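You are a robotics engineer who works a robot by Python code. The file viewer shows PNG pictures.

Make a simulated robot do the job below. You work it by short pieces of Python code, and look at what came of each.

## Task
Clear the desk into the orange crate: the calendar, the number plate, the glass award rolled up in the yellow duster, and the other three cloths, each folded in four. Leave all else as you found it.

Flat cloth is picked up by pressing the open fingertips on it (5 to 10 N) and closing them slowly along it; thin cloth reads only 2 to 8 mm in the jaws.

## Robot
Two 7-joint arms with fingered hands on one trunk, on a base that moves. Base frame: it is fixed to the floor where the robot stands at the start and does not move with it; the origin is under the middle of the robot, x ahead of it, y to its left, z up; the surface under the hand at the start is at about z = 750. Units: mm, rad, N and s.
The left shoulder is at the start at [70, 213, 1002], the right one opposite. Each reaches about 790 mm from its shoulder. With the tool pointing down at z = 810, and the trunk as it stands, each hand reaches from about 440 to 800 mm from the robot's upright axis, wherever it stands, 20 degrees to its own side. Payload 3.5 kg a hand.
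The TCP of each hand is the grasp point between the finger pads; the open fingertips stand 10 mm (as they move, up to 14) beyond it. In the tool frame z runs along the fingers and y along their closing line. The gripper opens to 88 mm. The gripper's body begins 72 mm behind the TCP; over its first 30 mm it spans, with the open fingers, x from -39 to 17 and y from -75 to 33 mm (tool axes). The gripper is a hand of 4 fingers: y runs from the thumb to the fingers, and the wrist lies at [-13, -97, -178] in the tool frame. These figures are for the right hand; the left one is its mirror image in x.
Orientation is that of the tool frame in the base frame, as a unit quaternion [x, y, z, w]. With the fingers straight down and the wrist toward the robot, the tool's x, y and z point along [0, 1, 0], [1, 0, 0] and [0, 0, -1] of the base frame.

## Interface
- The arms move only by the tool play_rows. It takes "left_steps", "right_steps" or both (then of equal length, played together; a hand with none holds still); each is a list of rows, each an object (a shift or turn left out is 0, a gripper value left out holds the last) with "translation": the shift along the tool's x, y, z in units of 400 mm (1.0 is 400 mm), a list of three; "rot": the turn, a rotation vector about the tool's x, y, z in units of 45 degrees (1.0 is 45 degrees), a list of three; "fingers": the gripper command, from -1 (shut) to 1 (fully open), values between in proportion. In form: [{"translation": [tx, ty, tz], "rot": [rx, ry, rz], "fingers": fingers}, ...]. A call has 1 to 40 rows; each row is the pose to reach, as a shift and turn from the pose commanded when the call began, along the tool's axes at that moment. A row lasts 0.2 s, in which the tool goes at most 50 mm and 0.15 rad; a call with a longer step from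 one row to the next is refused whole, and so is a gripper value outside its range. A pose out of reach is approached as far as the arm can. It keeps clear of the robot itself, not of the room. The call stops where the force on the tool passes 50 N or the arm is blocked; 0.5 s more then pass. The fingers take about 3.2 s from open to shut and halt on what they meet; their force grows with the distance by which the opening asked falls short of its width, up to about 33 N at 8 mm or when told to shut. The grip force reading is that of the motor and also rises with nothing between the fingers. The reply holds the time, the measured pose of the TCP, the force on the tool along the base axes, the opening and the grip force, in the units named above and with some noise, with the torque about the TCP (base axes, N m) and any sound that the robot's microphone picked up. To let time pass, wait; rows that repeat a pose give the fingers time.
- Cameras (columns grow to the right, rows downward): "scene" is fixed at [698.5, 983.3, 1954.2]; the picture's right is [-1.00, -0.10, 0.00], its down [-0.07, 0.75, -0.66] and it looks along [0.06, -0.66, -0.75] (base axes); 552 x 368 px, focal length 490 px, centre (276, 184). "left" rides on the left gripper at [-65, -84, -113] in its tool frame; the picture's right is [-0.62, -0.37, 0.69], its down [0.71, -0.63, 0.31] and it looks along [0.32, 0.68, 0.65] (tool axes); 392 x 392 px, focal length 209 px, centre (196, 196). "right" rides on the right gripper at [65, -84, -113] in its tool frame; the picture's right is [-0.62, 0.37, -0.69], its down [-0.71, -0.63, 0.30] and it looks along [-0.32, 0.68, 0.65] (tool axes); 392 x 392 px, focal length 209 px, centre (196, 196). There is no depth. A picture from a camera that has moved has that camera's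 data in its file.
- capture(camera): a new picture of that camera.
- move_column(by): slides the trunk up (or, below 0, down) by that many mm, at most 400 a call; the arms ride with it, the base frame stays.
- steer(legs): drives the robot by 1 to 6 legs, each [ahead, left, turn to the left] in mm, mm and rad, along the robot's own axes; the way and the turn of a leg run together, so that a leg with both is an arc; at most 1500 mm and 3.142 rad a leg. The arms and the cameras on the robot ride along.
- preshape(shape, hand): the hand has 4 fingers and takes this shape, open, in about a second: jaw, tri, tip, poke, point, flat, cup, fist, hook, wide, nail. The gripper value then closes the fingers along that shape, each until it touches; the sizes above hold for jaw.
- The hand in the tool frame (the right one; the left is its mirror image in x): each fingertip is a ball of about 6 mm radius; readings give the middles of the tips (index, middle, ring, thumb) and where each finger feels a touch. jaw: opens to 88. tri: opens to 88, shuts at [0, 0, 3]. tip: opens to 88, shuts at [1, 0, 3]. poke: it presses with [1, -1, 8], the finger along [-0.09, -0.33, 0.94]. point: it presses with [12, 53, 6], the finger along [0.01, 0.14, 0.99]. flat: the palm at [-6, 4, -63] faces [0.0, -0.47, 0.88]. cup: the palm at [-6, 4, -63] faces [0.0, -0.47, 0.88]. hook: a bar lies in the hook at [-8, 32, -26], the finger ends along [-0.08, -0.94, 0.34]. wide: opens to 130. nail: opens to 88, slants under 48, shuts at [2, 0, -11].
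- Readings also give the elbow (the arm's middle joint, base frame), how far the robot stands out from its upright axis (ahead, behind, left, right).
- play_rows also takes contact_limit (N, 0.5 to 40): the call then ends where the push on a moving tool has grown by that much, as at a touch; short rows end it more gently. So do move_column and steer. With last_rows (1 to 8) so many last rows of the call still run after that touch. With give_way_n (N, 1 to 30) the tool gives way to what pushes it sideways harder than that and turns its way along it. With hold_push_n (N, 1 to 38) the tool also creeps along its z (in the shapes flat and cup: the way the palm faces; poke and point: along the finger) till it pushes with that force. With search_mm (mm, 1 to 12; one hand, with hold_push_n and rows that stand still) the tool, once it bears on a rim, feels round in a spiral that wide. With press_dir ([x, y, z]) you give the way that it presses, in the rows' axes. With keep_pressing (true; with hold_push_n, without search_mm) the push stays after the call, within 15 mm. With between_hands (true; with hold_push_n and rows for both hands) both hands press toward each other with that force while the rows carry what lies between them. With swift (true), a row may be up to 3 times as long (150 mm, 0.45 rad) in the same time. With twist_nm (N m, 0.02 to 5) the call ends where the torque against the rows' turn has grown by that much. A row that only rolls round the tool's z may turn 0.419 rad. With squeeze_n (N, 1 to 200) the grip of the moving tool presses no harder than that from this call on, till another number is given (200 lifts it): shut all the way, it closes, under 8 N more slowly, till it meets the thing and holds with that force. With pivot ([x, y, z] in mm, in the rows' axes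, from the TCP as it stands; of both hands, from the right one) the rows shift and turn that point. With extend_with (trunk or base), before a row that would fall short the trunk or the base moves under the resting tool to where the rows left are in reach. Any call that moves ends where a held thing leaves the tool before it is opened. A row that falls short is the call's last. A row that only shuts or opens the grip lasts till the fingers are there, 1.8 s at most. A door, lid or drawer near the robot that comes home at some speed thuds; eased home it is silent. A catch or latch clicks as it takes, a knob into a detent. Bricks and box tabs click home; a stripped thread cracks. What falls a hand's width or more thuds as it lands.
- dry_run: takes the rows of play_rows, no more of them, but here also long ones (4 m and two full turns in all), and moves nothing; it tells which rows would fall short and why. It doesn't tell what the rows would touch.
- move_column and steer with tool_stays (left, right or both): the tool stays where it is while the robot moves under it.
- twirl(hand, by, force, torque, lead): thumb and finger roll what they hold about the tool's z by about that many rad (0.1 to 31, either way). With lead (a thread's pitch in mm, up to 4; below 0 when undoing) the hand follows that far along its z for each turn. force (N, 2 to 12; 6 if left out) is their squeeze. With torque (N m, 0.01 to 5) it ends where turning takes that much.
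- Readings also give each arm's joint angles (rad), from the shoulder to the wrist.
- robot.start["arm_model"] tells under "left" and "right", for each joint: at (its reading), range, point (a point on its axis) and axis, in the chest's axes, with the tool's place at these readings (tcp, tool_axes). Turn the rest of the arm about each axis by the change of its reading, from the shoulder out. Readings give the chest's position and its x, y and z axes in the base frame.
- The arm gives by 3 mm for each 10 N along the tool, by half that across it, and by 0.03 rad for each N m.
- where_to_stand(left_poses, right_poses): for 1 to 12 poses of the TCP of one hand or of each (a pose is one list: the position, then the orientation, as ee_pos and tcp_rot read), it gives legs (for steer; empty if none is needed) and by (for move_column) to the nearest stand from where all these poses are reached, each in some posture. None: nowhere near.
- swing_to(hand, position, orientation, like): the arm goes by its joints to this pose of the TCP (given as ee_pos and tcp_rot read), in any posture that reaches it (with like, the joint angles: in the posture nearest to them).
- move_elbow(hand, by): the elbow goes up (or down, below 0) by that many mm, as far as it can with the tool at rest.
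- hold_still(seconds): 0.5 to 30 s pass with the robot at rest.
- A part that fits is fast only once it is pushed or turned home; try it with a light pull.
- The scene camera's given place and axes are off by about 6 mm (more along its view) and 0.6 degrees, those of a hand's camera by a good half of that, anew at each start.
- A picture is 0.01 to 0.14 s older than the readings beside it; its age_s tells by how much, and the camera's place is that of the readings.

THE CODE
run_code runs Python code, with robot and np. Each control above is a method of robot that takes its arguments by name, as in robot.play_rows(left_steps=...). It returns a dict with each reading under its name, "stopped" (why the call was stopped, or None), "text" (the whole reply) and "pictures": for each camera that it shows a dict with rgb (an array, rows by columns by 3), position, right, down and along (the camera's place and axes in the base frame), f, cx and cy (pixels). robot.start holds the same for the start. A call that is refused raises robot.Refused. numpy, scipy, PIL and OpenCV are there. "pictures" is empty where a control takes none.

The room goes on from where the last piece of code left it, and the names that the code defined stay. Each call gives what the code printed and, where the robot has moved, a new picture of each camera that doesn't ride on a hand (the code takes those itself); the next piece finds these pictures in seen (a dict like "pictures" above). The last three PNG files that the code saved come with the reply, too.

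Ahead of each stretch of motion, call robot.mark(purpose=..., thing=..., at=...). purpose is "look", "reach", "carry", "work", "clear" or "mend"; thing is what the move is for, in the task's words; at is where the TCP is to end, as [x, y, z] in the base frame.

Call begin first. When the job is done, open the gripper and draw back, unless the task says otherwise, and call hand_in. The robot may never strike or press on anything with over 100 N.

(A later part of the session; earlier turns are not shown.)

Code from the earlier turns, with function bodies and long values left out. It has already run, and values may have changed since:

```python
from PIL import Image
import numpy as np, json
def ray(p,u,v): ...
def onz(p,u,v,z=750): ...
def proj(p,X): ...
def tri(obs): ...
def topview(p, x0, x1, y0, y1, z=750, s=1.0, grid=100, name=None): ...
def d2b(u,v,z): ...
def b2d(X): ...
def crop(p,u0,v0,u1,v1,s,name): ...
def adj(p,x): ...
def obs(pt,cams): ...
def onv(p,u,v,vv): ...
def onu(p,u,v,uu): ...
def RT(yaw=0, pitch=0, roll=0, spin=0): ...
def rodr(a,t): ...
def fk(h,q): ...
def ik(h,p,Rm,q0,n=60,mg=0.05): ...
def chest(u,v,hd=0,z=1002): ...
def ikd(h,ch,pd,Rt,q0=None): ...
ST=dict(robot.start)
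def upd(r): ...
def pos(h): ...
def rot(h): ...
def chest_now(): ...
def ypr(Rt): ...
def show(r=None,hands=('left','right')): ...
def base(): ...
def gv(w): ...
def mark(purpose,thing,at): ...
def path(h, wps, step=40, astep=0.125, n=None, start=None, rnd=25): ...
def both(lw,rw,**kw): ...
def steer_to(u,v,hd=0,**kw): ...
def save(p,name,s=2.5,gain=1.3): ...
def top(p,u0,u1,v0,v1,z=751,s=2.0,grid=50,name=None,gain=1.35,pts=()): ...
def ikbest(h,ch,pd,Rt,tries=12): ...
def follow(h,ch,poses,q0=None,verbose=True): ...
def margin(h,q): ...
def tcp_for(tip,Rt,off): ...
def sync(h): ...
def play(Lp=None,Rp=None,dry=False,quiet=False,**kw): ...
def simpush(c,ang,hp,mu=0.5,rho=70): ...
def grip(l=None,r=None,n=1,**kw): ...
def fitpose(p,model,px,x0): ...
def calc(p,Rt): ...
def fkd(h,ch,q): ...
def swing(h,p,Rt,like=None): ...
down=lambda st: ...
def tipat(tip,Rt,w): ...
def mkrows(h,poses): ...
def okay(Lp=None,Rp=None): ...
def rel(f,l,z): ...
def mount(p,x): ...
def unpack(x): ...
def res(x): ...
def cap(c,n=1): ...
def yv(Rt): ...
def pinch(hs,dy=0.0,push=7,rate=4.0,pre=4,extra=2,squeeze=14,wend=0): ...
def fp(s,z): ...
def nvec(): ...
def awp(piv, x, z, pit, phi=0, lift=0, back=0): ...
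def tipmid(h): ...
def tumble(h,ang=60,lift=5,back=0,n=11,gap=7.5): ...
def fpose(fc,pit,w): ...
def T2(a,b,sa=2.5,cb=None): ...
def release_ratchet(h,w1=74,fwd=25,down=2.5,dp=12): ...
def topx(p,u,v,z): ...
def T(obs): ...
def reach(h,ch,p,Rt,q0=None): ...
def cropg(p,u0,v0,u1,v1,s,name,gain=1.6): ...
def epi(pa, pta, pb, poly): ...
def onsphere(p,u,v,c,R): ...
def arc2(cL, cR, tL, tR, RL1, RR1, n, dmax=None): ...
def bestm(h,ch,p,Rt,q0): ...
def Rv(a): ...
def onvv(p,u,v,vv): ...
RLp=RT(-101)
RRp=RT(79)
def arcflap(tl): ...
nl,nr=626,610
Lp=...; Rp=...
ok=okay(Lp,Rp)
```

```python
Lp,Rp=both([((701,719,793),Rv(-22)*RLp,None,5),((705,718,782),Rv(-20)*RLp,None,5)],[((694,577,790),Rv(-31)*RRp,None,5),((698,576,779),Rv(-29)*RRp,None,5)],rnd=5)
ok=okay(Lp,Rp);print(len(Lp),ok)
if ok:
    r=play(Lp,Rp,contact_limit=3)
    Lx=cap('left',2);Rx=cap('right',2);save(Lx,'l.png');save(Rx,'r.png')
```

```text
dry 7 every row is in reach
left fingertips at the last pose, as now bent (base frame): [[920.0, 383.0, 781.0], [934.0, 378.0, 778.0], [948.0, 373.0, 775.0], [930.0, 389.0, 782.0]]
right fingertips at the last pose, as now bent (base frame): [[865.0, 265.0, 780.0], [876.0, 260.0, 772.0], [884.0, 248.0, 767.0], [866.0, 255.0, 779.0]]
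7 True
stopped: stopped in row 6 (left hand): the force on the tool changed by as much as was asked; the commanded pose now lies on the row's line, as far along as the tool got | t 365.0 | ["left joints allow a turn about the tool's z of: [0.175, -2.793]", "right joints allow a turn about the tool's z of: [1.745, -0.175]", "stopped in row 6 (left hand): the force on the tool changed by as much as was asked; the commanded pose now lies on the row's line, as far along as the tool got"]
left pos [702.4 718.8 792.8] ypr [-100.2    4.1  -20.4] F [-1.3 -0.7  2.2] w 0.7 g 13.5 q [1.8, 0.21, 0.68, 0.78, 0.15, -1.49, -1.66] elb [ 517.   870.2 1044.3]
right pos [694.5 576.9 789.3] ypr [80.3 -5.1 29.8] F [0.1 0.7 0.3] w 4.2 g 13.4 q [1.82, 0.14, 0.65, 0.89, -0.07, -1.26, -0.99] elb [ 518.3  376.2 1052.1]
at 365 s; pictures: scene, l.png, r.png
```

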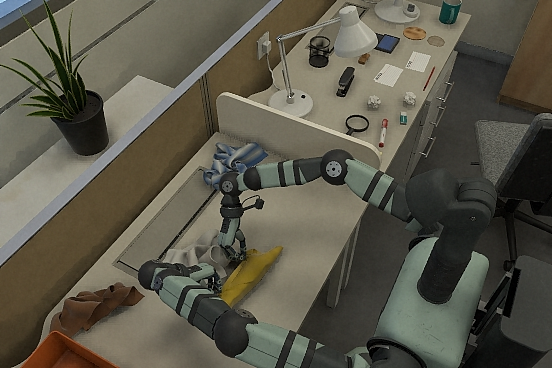

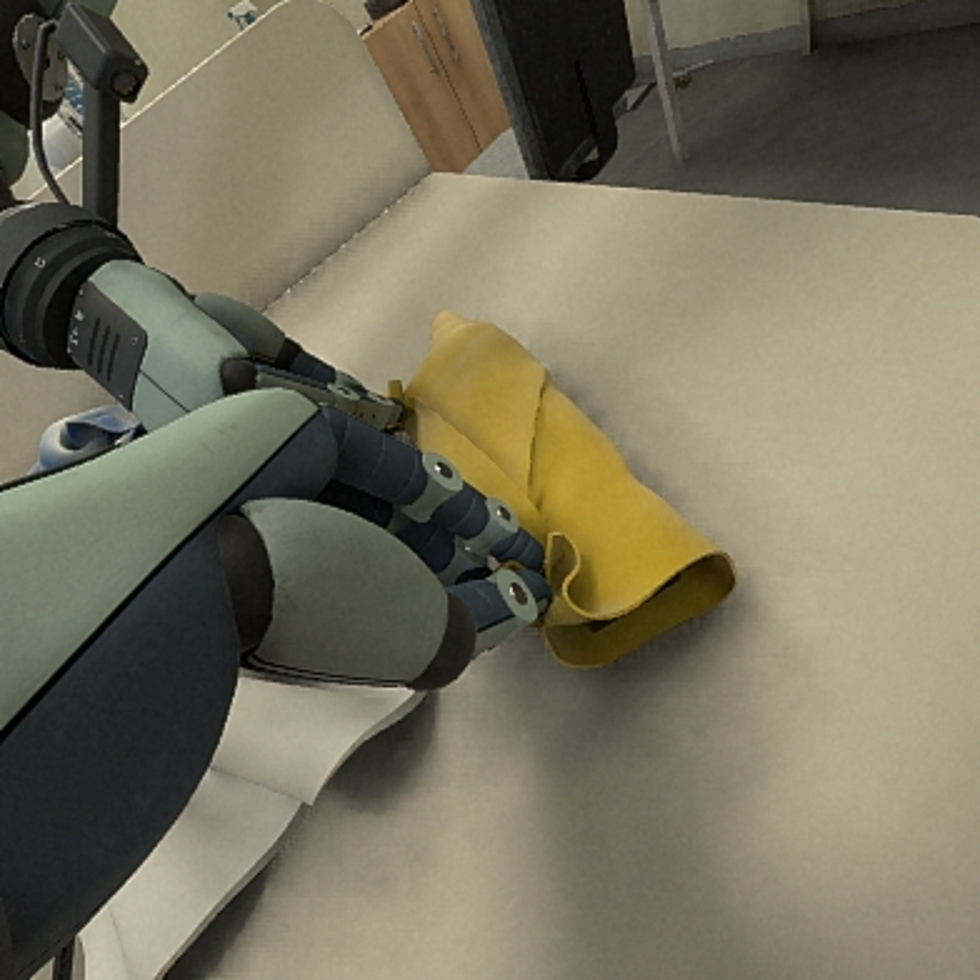

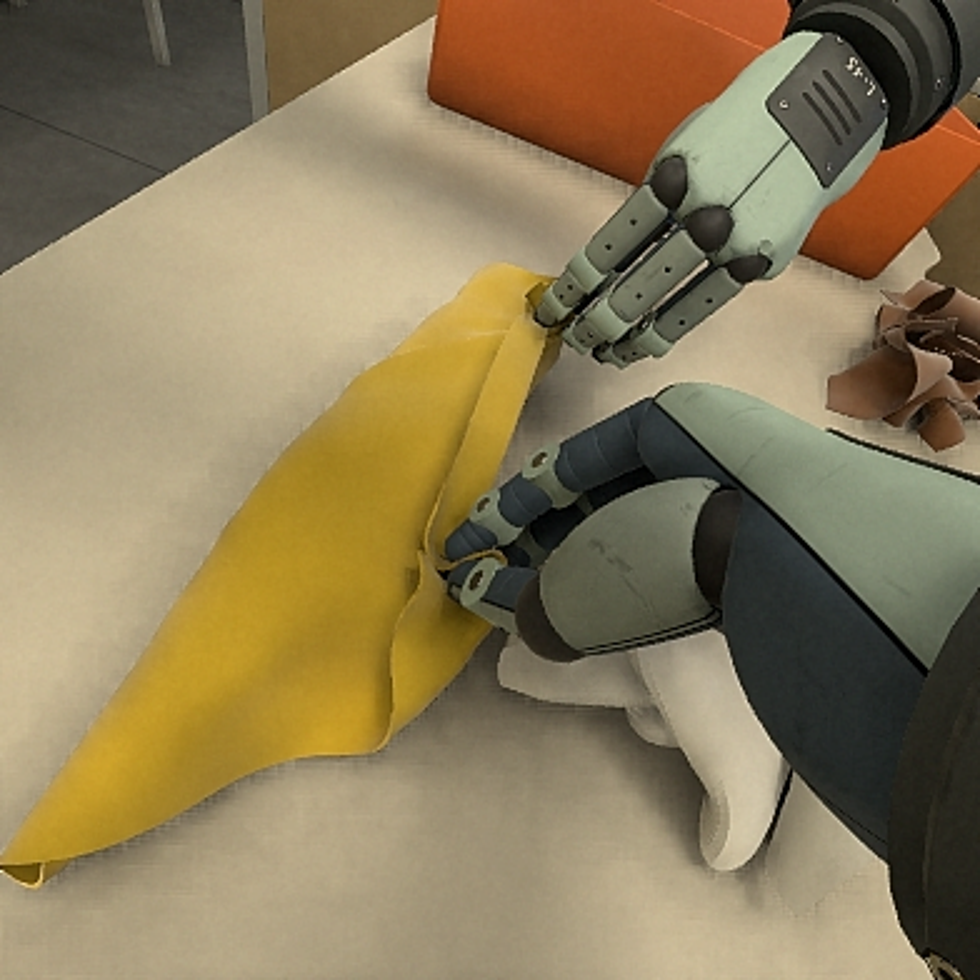

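```python
r=play(None,path('right',[((704,576,781),Rv(-25)*RRp,None,4)]),contact_limit=2.5,quiet=True);show(r)
mark('clear','yellow duster',(690,760,860))
pl=pos('left');pr=pos('right');RL2=rot('left');RR2=rot('right')
Lq,Rq=both([(pl+[4,14,25],RL2,gv(40),12),((665,765,865),RT(-75),gv(50),25)],[(pr+[4,-14,28],RR2,gv(40),12),((650,500,865),RT(55),gv(50),25)])
Lp=[(pl+[0,3*i,0],RL2,gv(12*(i+1))) for i in range(3)]+[(p,R_,gv(45)) for p,R_,g in Lq];Rp=[(pr+[0,-3*i,0],RR2,gv(12*(i+1))) for i in range(3)]+[(p,R_,gv(45)) for p,R_,g in Rq]
ok=okay(Lp,Rp);print(len(Lp),ok)
if ok:
    r=play(Lp,Rp)
    Lx=cap('left',2);Rx=cap('right',2);save(Lx,'l.png');save(Rx,'r.png');Sx=cap('scene',3);cropg(Sx,190,200,330,350,6,'s.png',1.3)
```

```text
stopped: None | t 366.3 | ["right joints allow a turn about the tool's z of: [1.92, -0.175]"]
left pos [702.2 719.2 792.8] ypr [-100.3    3.7  -20.1] F [-0.6 -0.5  2.4] w 0.7 g 13.8 q [1.8, 0.22, 0.67, 0.8, 0.15, -1.48, -1.66] elb [ 516.7  871.2 1046. ]
right pos [703.7 576.  781.5] ypr [80.2 -4.9 24.5] F [-0.1  0.8  0.7] w 4.2 g 14.1 q [1.85, 0.14, 0.61, 0.94, -0.09, -1.17, -1.03] elb [ 516.9  376.8 1059.1]
dry 12 every row is in reach
left fingertips at the last pose, as now bent (base frame): [[904.0, 438.0, 860.0], [919.0, 439.0, 862.0], [933.0, 441.0, 864.0], [909.0, 448.0, 863.0]]
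right fingertips at the last pose, as now bent (base frame): [[794.0, 214.0, 862.0], [804.0, 203.0, 861.0], [807.0, 188.0, 863.0], [791.0, 204.0, 864.0]]
12 True
stopped: None | t 369.8 | ["left joints allow a turn about the tool's z of: [2.618, -2.967]", "right joints allow a turn about the tool's z of: [2.094, -3.142]"]
left pos [664.6 765.9 864.5] ypr [-74.8  -0.1  -0.4] F [-0.1 -0.  -0.4] w 44.2 g 0.0 q [2.38, 0.65, 0.62, 1.72, 0.31, -0.67, -1.51] elb [ 414.3  991.8 1161. ]
right pos [649.1 499.9 863.5] ypr [54.8  0.1 -0.1] F [0.3 0.6 0.4] w 44.4 g 0.1 q [2.57, 0.44, 0.39, 1.96, 0.05, -0.31, -0.99] elb [ 397.3  285.  1213.9]
at 370 s; pictures: scene, l.png, r.png, s.png
```

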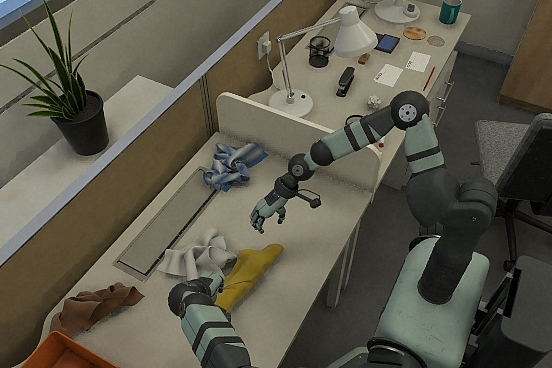

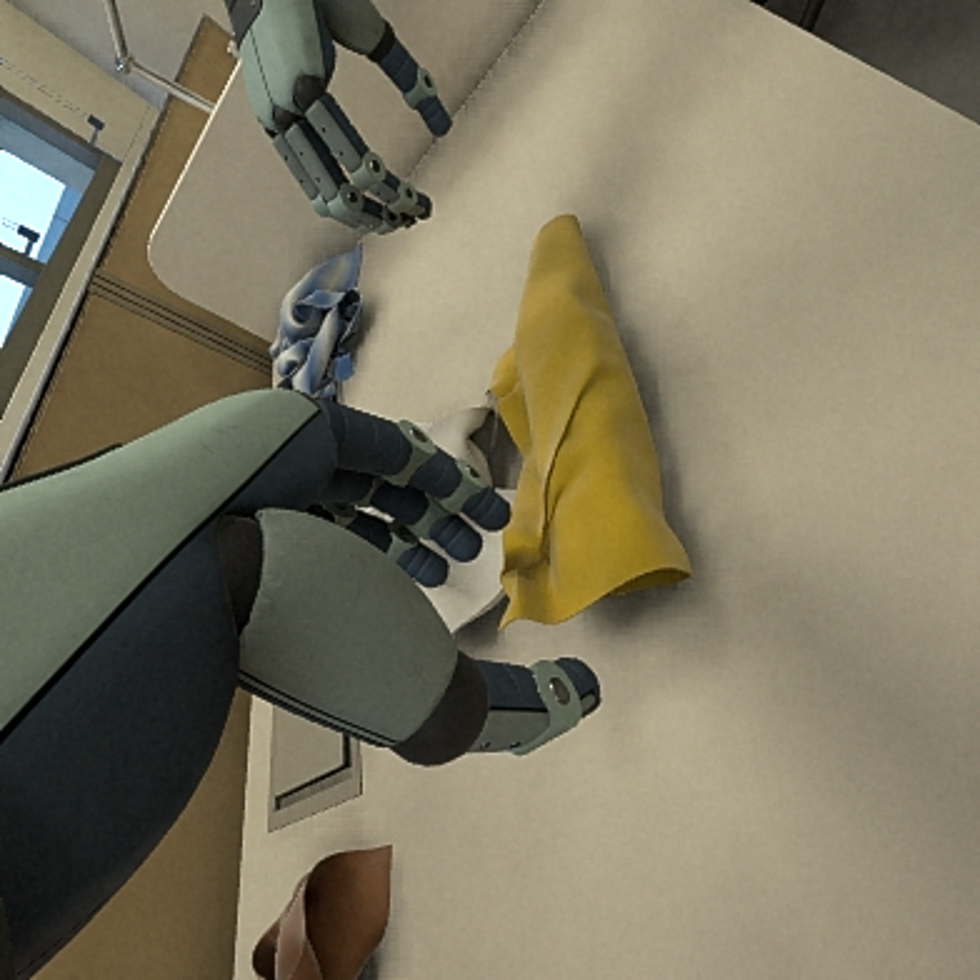

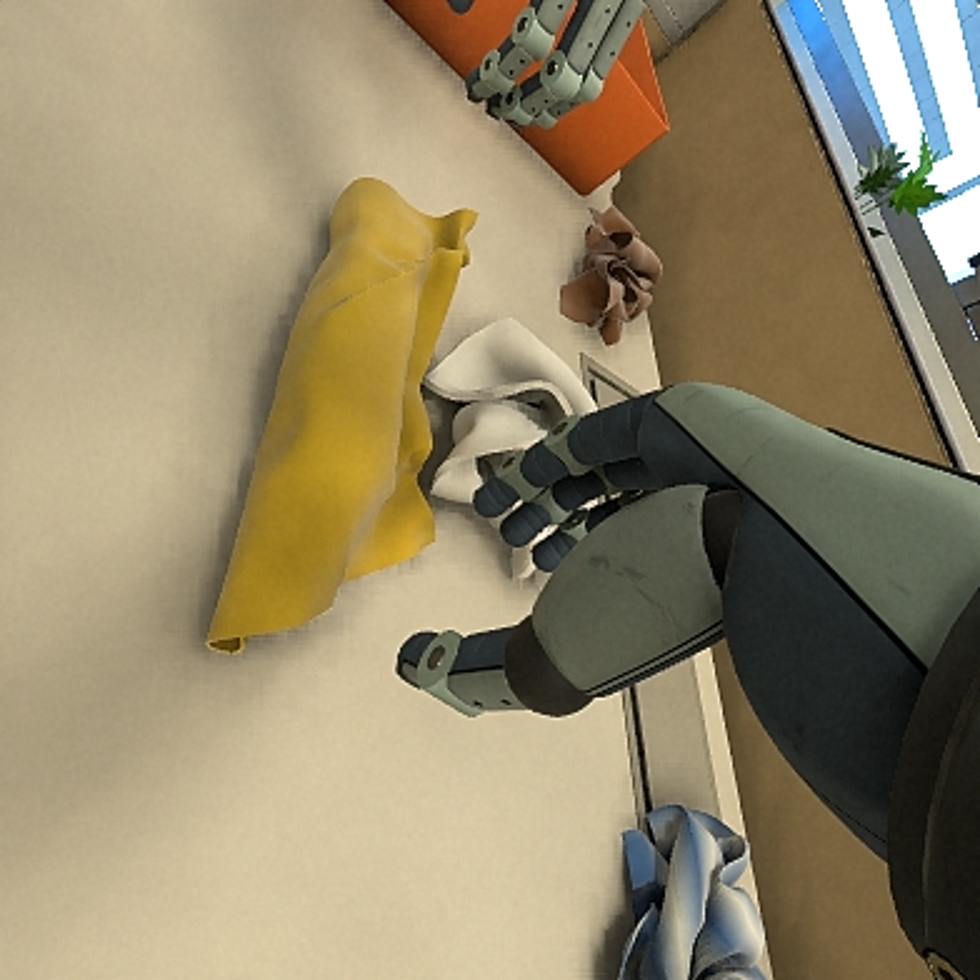

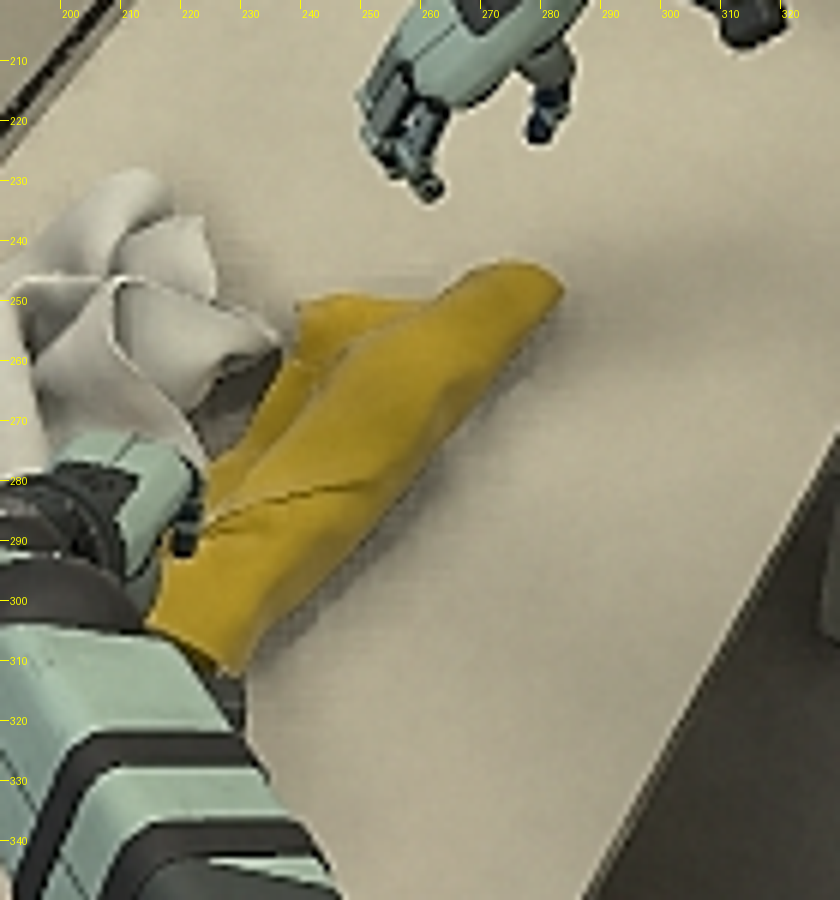

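```python
Lx=cap('left',3);Rx=cap('right',3);Sx=cap('scene',4)
top(Rx,560,760,460,780,z=788,s=3,grid=20,name='r.png');top(Lx,560,760,460,780,z=788,s=3,grid=20,name='l.png');top(Sx,560,760,460,780,z=788,s=3,grid=20,name='s.png')
```

```text
at 370 s; pictures: r.png, l.png, s.png
```

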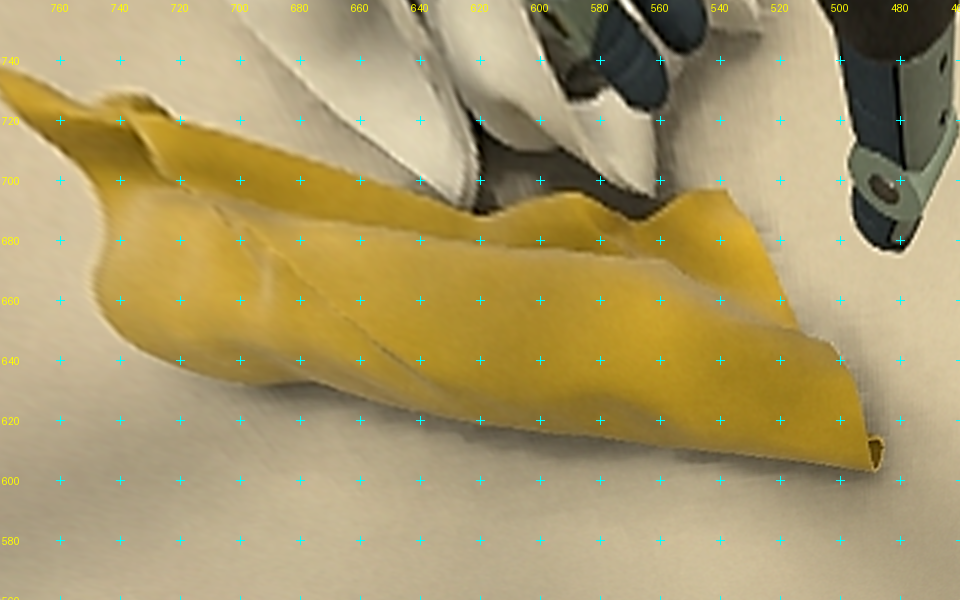

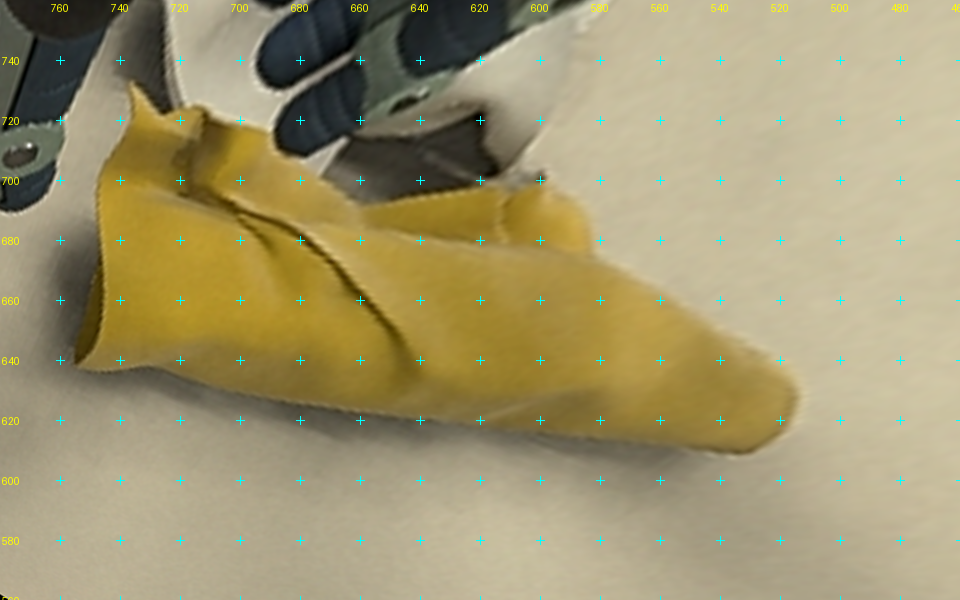

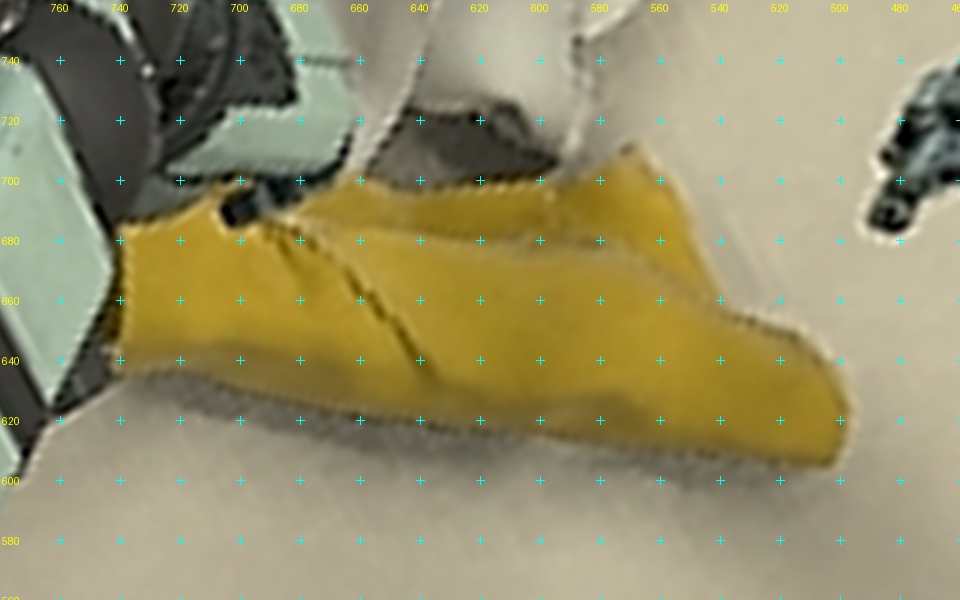

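```python
Rg=RT(-8);G=np.array([660,646,763.])
mark('reach','glass award rolled up in the yellow duster',G)
Lp=path('left',[((662,680,850),RT(-25),gv(68),30),(G+[0,0,55],Rg,gv(68),25),(G,Rg,gv(68),11)])
Rp=path('right',[((600,420,900),RT(30),gv(50))],n=len(Lp))
ok=okay(Lp,Rp);print(len(Lp),ok)
if ok:
    r=play(Lp,Rp)
    Lx=cap('left',1);save(Lx,'l0.png')
    r=grip(l=-1,n=2,squeeze_n=32)
    Lx=cap('left',2);Rx=cap('right',2);save(Lx,'l.png');save(Rx,'r.png')
```

```text
dry 16 every row is in reach
left fingertips at the last pose, as now bent (base frame): [[881.0, 317.0, 760.0], [890.0, 329.0, 760.0], [896.0, 341.0, 763.0], [835.0, 351.0, 761.0]]
right fingertips at the last pose, as now bent (base frame): [[744.0, 161.0, 898.0], [747.0, 147.0, 898.0], [748.0, 133.0, 901.0], [688.0, 149.0, 899.0]]
16 True
stopped: None | t 373.5 | ["left joints allow a turn about the tool's z of: [3.665, -1.222]", "right joints allow a turn about the tool's z of: [2.443, -3.142]"]
left pos [660.3 644.6 763.1] ypr [-8.2  0.5 -0. ] F [-0.1 -0.2 -0.2] w 66.1 g 0.1 q [2.17, 0.12, 0.82, 1.94, 0.78, 0.31, 0.02] elb [ 482.5  839.4 1150.1]
right pos [599.8 419.3 899.9] ypr [29.9  0.2  0.2] F [0.4 0.7 0.3] w 48.9 g 0.1 q [2.94, 0.59, 0.23, 2.25, 0.28, -0.17, -0.71] elb [ 304.2  240.9 1238. ]
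stopped: None | t 377.1 | ["left joints allow a turn about the tool's z of: [3.665, -1.222]"]
left pos [660.9 645.6 764.5] ypr [-8.2  0.7  0. ] F [0.6 1.2 3.1] w 19.0 g 32.3 q [2.17, 0.12, 0.82, 1.94, 0.78, 0.31, 0.02] elb [ 482.1  840.1 1151. ]
[[-5.9, 12.6, 5.2], [3.2, 12.0, 3.7], [24.5, 9.8, 1.3], [-5.4, -35.4, 3.4]] [None, None, None, [-3.6, -29.8, 2.9]] [-0.01, -0.14, 0.03]
at 377 s; pictures: scene, l0.png, l.png, r.png
```

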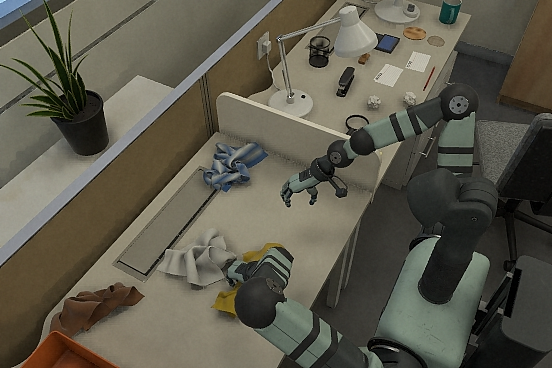

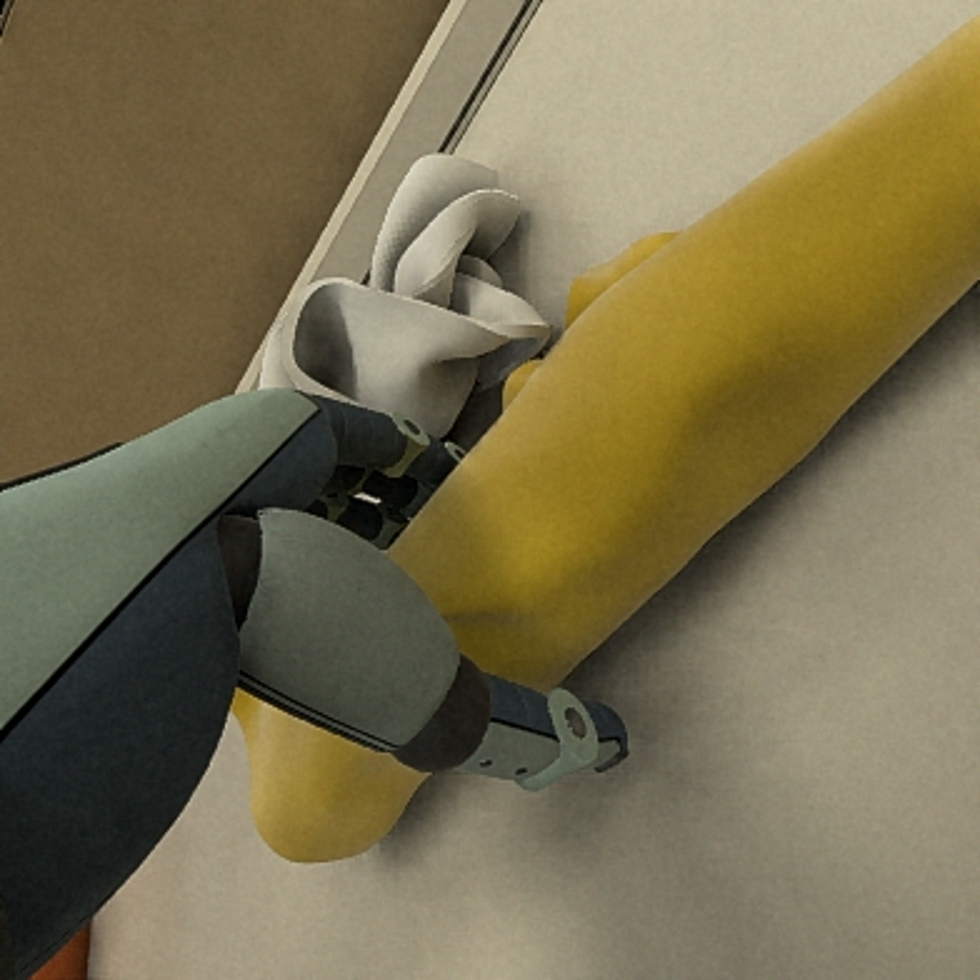

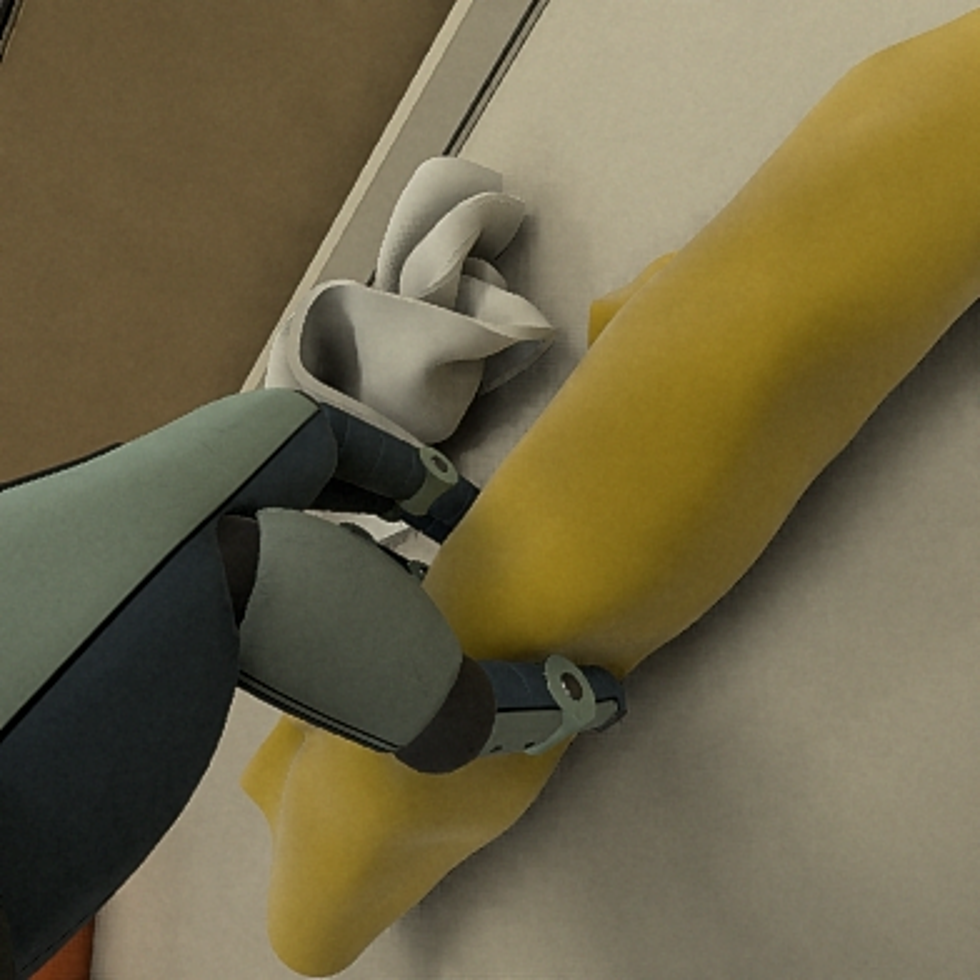

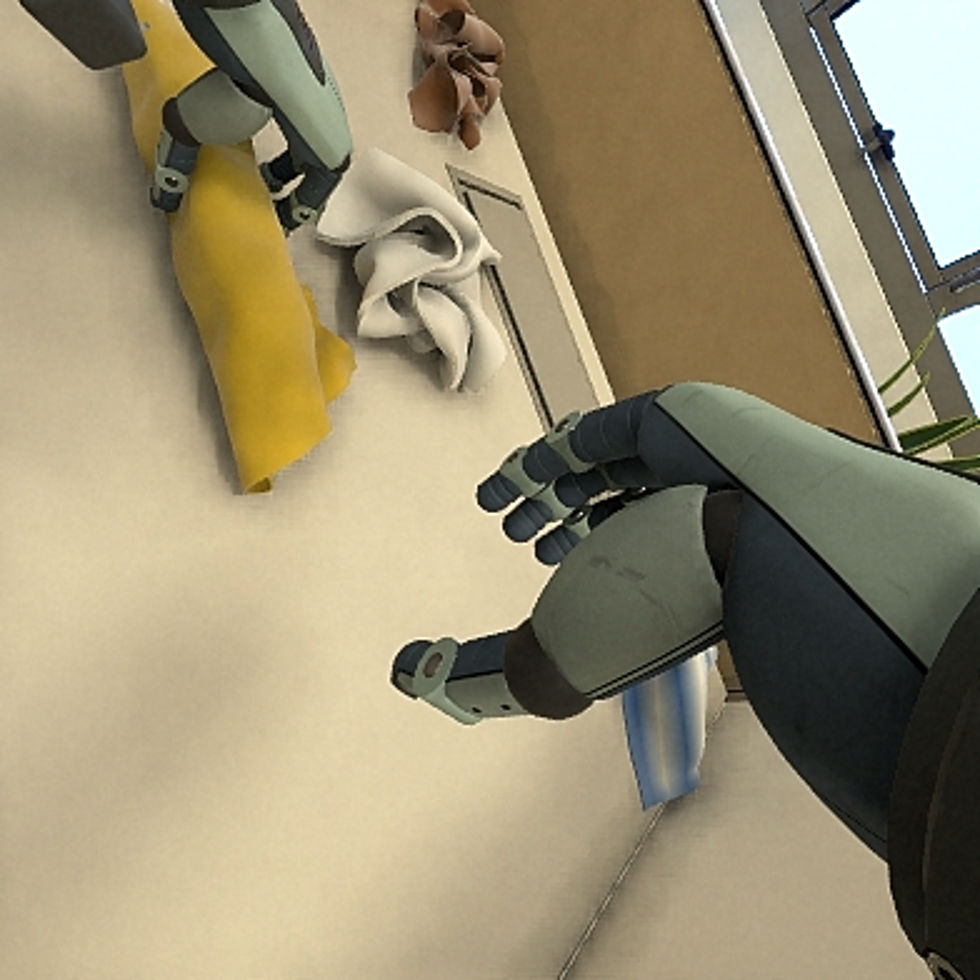

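```python
mark('carry','glass award rolled up in the yellow duster',(798,1190,780))
p0=pos('left');Rc=rot('left')
r=play([(p0+[0,0,z],Rc,None) for z in (3,6,9,12,12,12)],None)
print(ST['left_fingertips'],ST.get('left_touch'),ST['left_moment'])
Lx=cap('left',2);Rx=cap('right',2);save(Lx,'l.png');cropg(Rx,20,0,170,210,5,'r.png',1.3)
```

```text
stopped: None | t 378.6 | ["left joints allow a turn about the tool's z of: [3.665, -1.222]"]
left pos [660.5 645.5 776.9] ypr [-8.2  0.5 -0. ] F [-0.2  0.1 -5.1] w 9.9 g 31.4 q [2.2, 0.13, 0.84, 1.95, 0.79, 0.28, 0.02] elb [ 476.4  843.3 1159. ]
[[-6.7, 11.9, 6.5], [8.8, 10.4, 7.5], [23.4, 7.8, 0.9], [-5.4, -35.4, 3.4]] [None, None, None, [-4.3, -31.1, 2.6]] [-0.04, -0.09, -0.02]
at 379 s; pictures: scene, l.png, r.png
```

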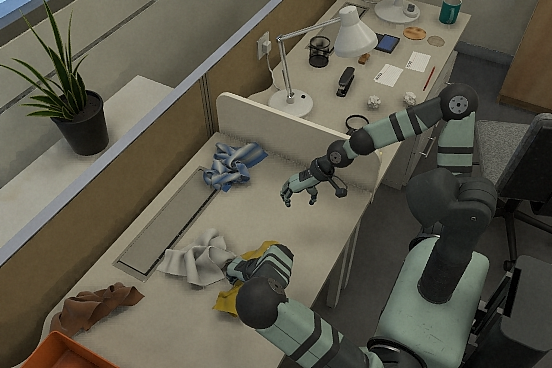

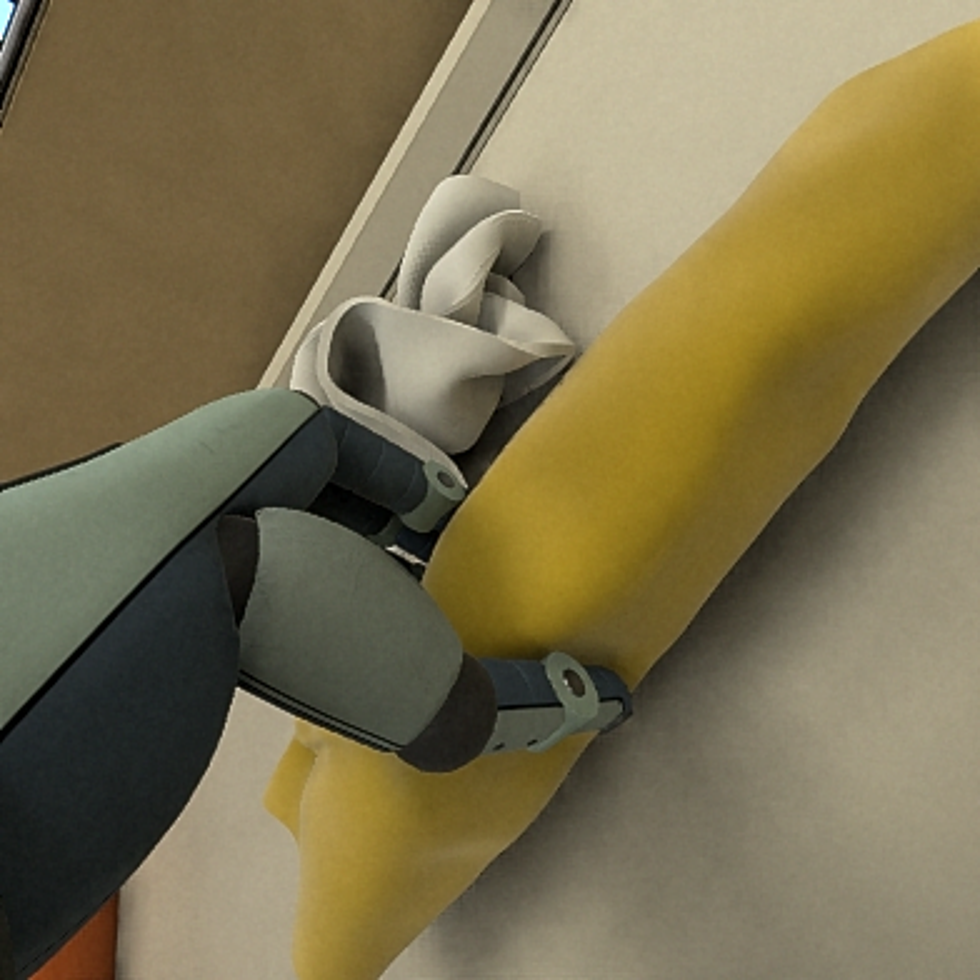

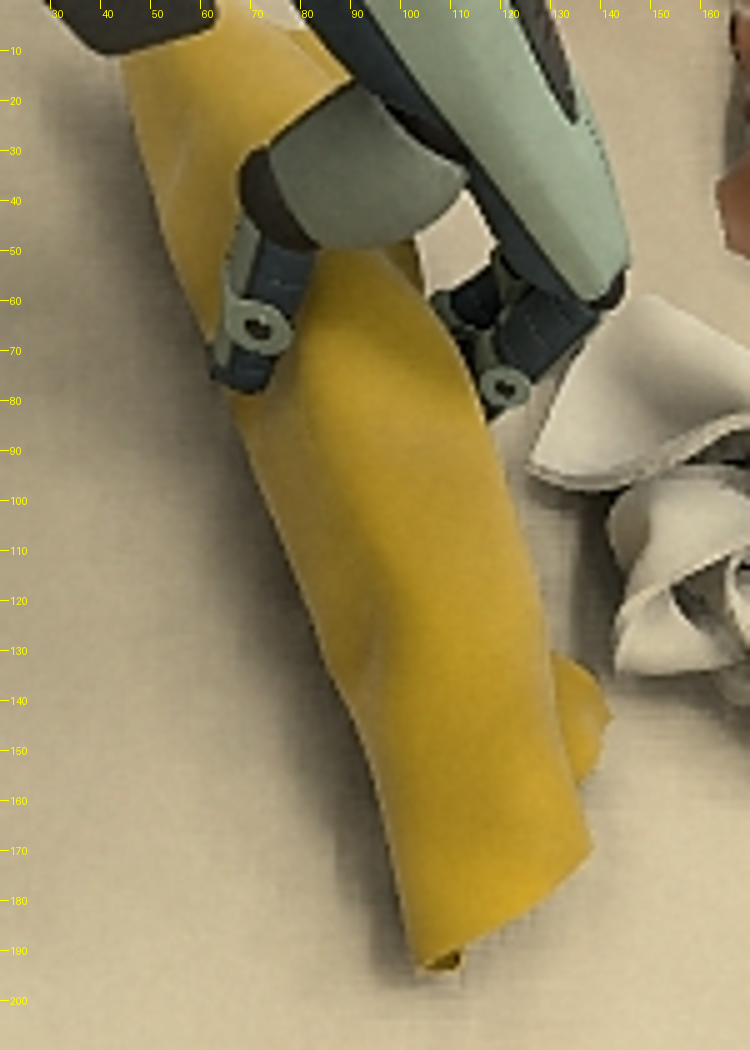

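```python
L1=Lx
r=upd(robot.hold_still(seconds=1.5));show(r,['left']);print(ST['left_fingertips'],ST.get('left_touch'),ST['left_moment'])
Lx=cap('left',2)
a=L1['rgb'].astype(float);b=Lx['rgb'].astype(float);b*=a.mean()/b.mean()
Image.fromarray(np.clip(128+3*(b-a),0,255).astype(np.uint8)).resize((784,784)).save('l.png')
```

```text
stopped: None | t 380.3 | []
left pos [660.7 645.6 776.7] ypr [-8.2  0.5 -0.1] F [-0.2 -0.1 -5.3] w 9.7 g 32.2 q [2.2, 0.13, 0.84, 1.95, 0.78, 0.28, 0.02] elb [ 477.1  843.6 1159.1]
[[-6.7, 11.9, 6.5], [8.8, 10.4, 7.5], [23.4, 7.8, 0.9], [-4.8, -36.8, 2.0]] [None, None, None, [-4.5, -31.4, 3.7]] [-0.03, -0.09, 0.0]
at 380 s; pictures: scene, l.png
```

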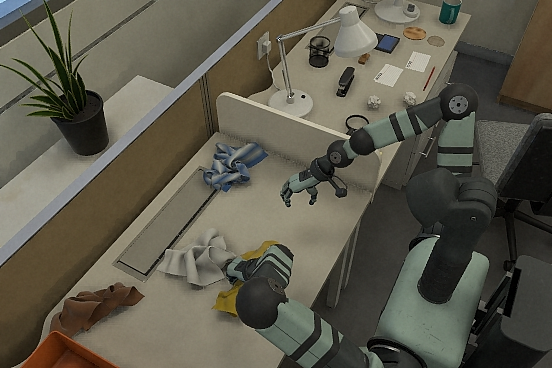

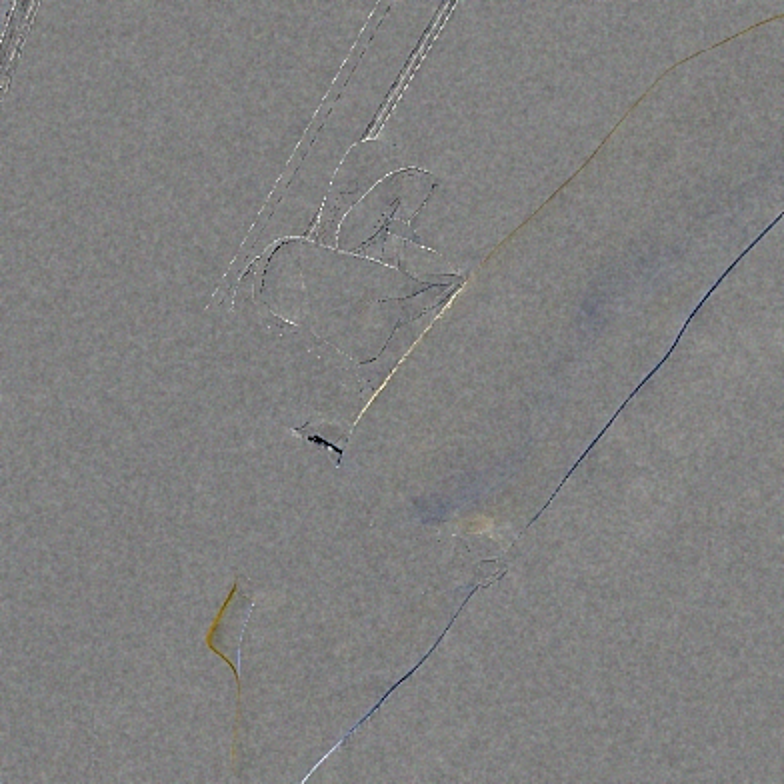

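```python
r=play(path('left',[((655,646,800),Rc,None)],step=12),None,quiet=True)
r=steer_to(168,848,0)
print(ST['left_fingertips'])
if ST['left_force'][2]<-3.5:
    p0=pos('left')
    Lp=path('left',[((p0[0]+5,p0[1],900),Rc,None,22),((780,1100,905),Rc,None,30),((800,1192,890),Rc,None,22)],rnd=20)
    ok=okay(Lp,None);print(len(Lp),ok)
    if ok:
        r=play(Lp,None);print(ST['left_fingertips'])
Lx=cap('left',1);save(Lx,'l.png');top(Lx,660,980,980,1340,z=762,s=2.6,grid=20,name='l2.png')
```

```text
stopped: None | t 386.9 | []
left pos [662.5 884.6 799.4] ypr [-7.9  0.6  0.1] F [-0.1  0.2 -5.4] w 9.7 g 31.5 q [2.27, 0.14, 0.86, 1.98, 0.81, 0.23, 0.04] elb [ 471.1 1083.2 1174.8]
right pos [609.1 657.9 900.4] ypr [30.3  0.2 -0. ] F [0.3 0.3 0.2] w 48.9 g 0.0 q [2.94, 0.59, 0.23, 2.25, 0.28, -0.18, -0.72] elb [ 313.3  477.5 1237.8]
chest [167.3 848.5 999.8] hd 0.3 [479.2, 715.3, -0.396] [-563.0, 277.0]
[[-6.3, 11.3, 6.3], [10.7, 10.4, 7.1], [23.4, 7.8, 0.9], [-6.3, -36.2, 1.9]]
dry 19 every row is in reach
left fingertips at the last pose, as now bent (base frame): [[1208.0, 774.0, 885.0], [1215.0, 788.0, 884.0], [1220.0, 800.0, 890.0], [1168.0, 798.0, 888.0]]
19 True
stopped: None | t 391.7 | ["left joints allow a turn about the tool's z of: [1.047, -1.396]"]
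left pos [ 799.5 1191.2  890. ] ypr [-8.   0.4  0.2] F [ 0.   0.  -4.8] w 9.7 g 32.1 q [2.34, 0.65, 0.51, 1.3, 0.55, -0.38, -0.9] elb [ 424.3 1229.5 1151. ]
[[-6.3, 11.3, 6.3], [10.7, 10.4, 7.1], [23.4, 7.8, 0.9], [-6.3, -36.2, 1.9]]
at 392 s; pictures: scene, l.png, l2.png
```

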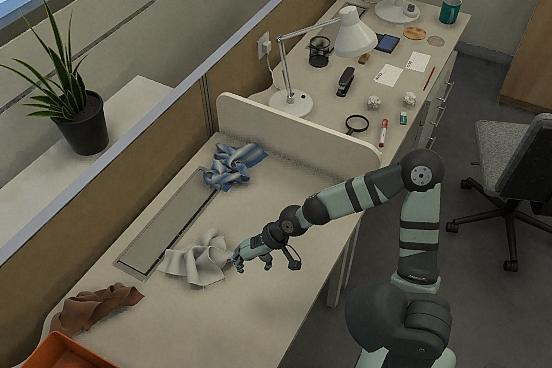

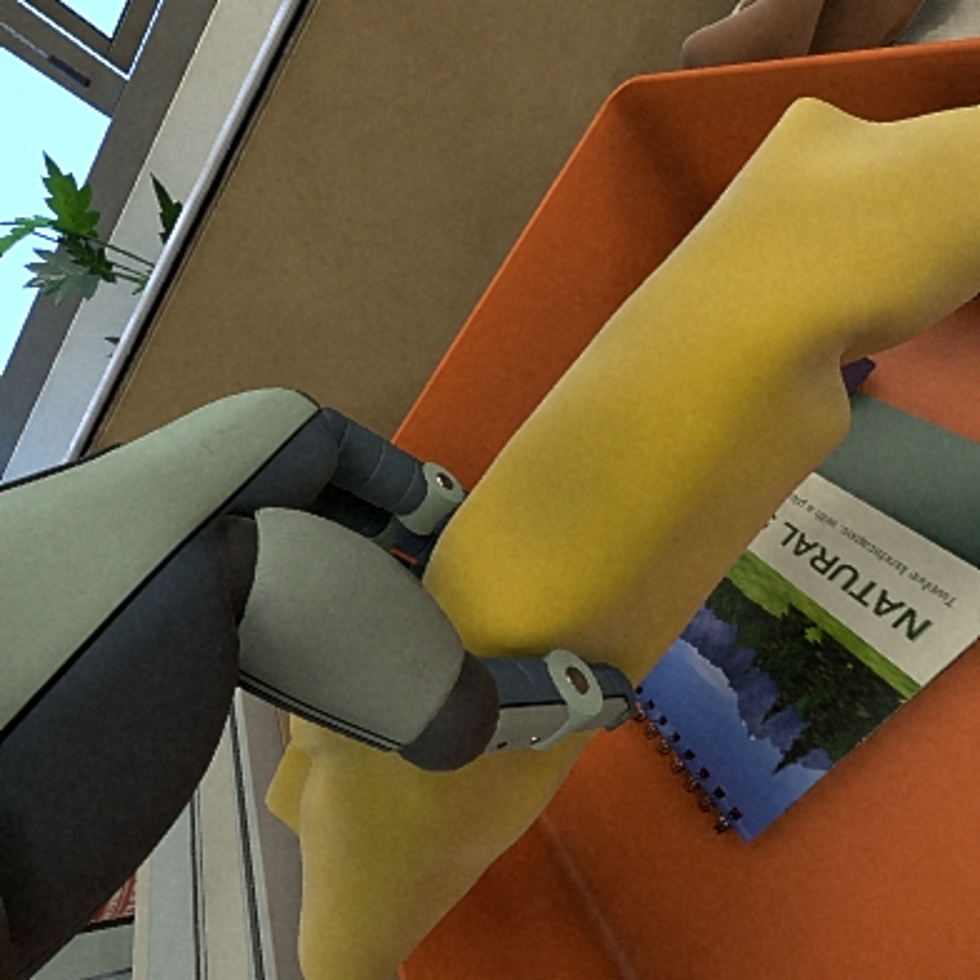

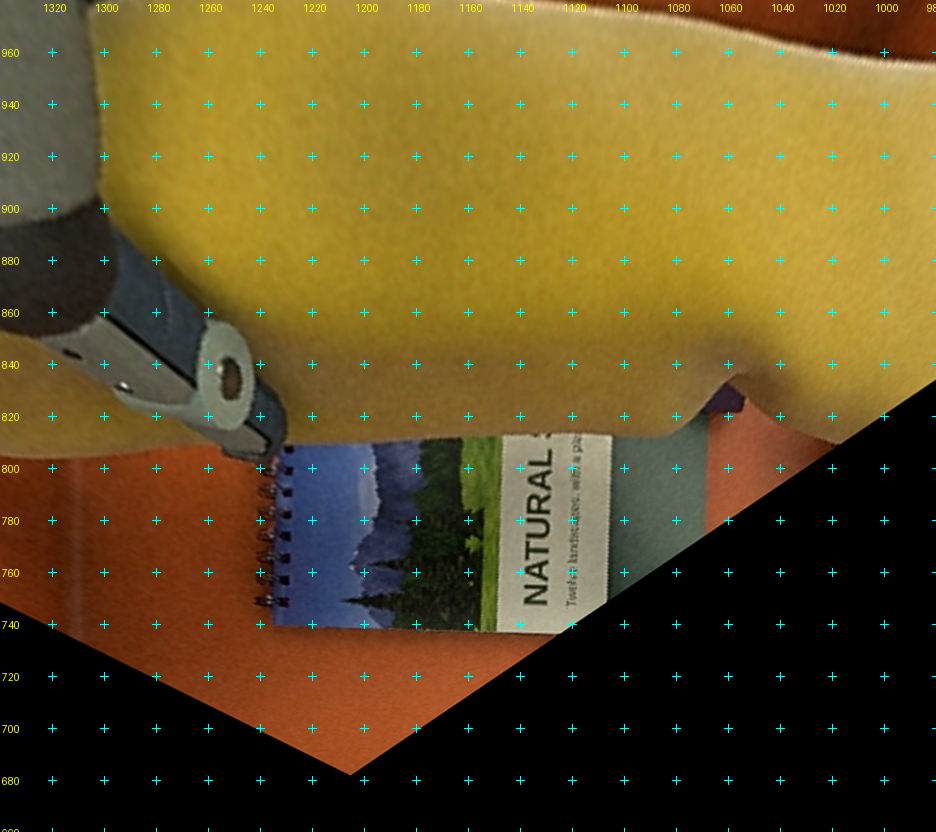

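```python
def camat(pnow,h,pd,Rt):
    Rn=rot(h);tn=np.array(ST[h+'_ee_pos']);q=dict(pnow);D=Rt*Rn.inv()
    q['position']=d2b(*pd)+D.apply(np.array(pnow['position'])-tn)
    for k in ('right','down','along'): q[k]=D.apply(pnow[k])
    return q
c1=camat(Lx,'left',(640,613.9,1103.8),RT(0.3,-0.1,0.3))
for px in [(290,820),(322,843),(378,795),(370,735)]:
    print(px,[b2d(onz(c1,px[0]/2.5,px[1]/2.5,z)) for z in (765,800)])
print([b2d(onz(Lx,350,145,z)) for z in (752,765,780,800)])
cropg(Lx,310,120,380,190,12,'l.png',1.8)
```

```text
(290, 820) [array([ 887. , 1328.6,  765. ]), array([ 861.5, 1267.8,  800. ])]
(322, 843) [array([ 822.9, 1256.3,  765. ]), array([ 802.4, 1201.2,  800. ])]
(378, 795) [array([ 816.8, 1121.8,  765. ]), array([ 796.7, 1077.2,  800. ])]
(370, 735) [array([ 889.7, 1111.2,  765. ]), array([ 864. , 1067.4,  800. ])]
[array([ 827.3, 1050.6,  752. ]), array([ 821.2, 1055.2,  765. ]), array([ 814. , 1060.5,  780. ]), array([ 804.5, 1067.7,  800. ])]
at 392 s; pictures: l.png
```

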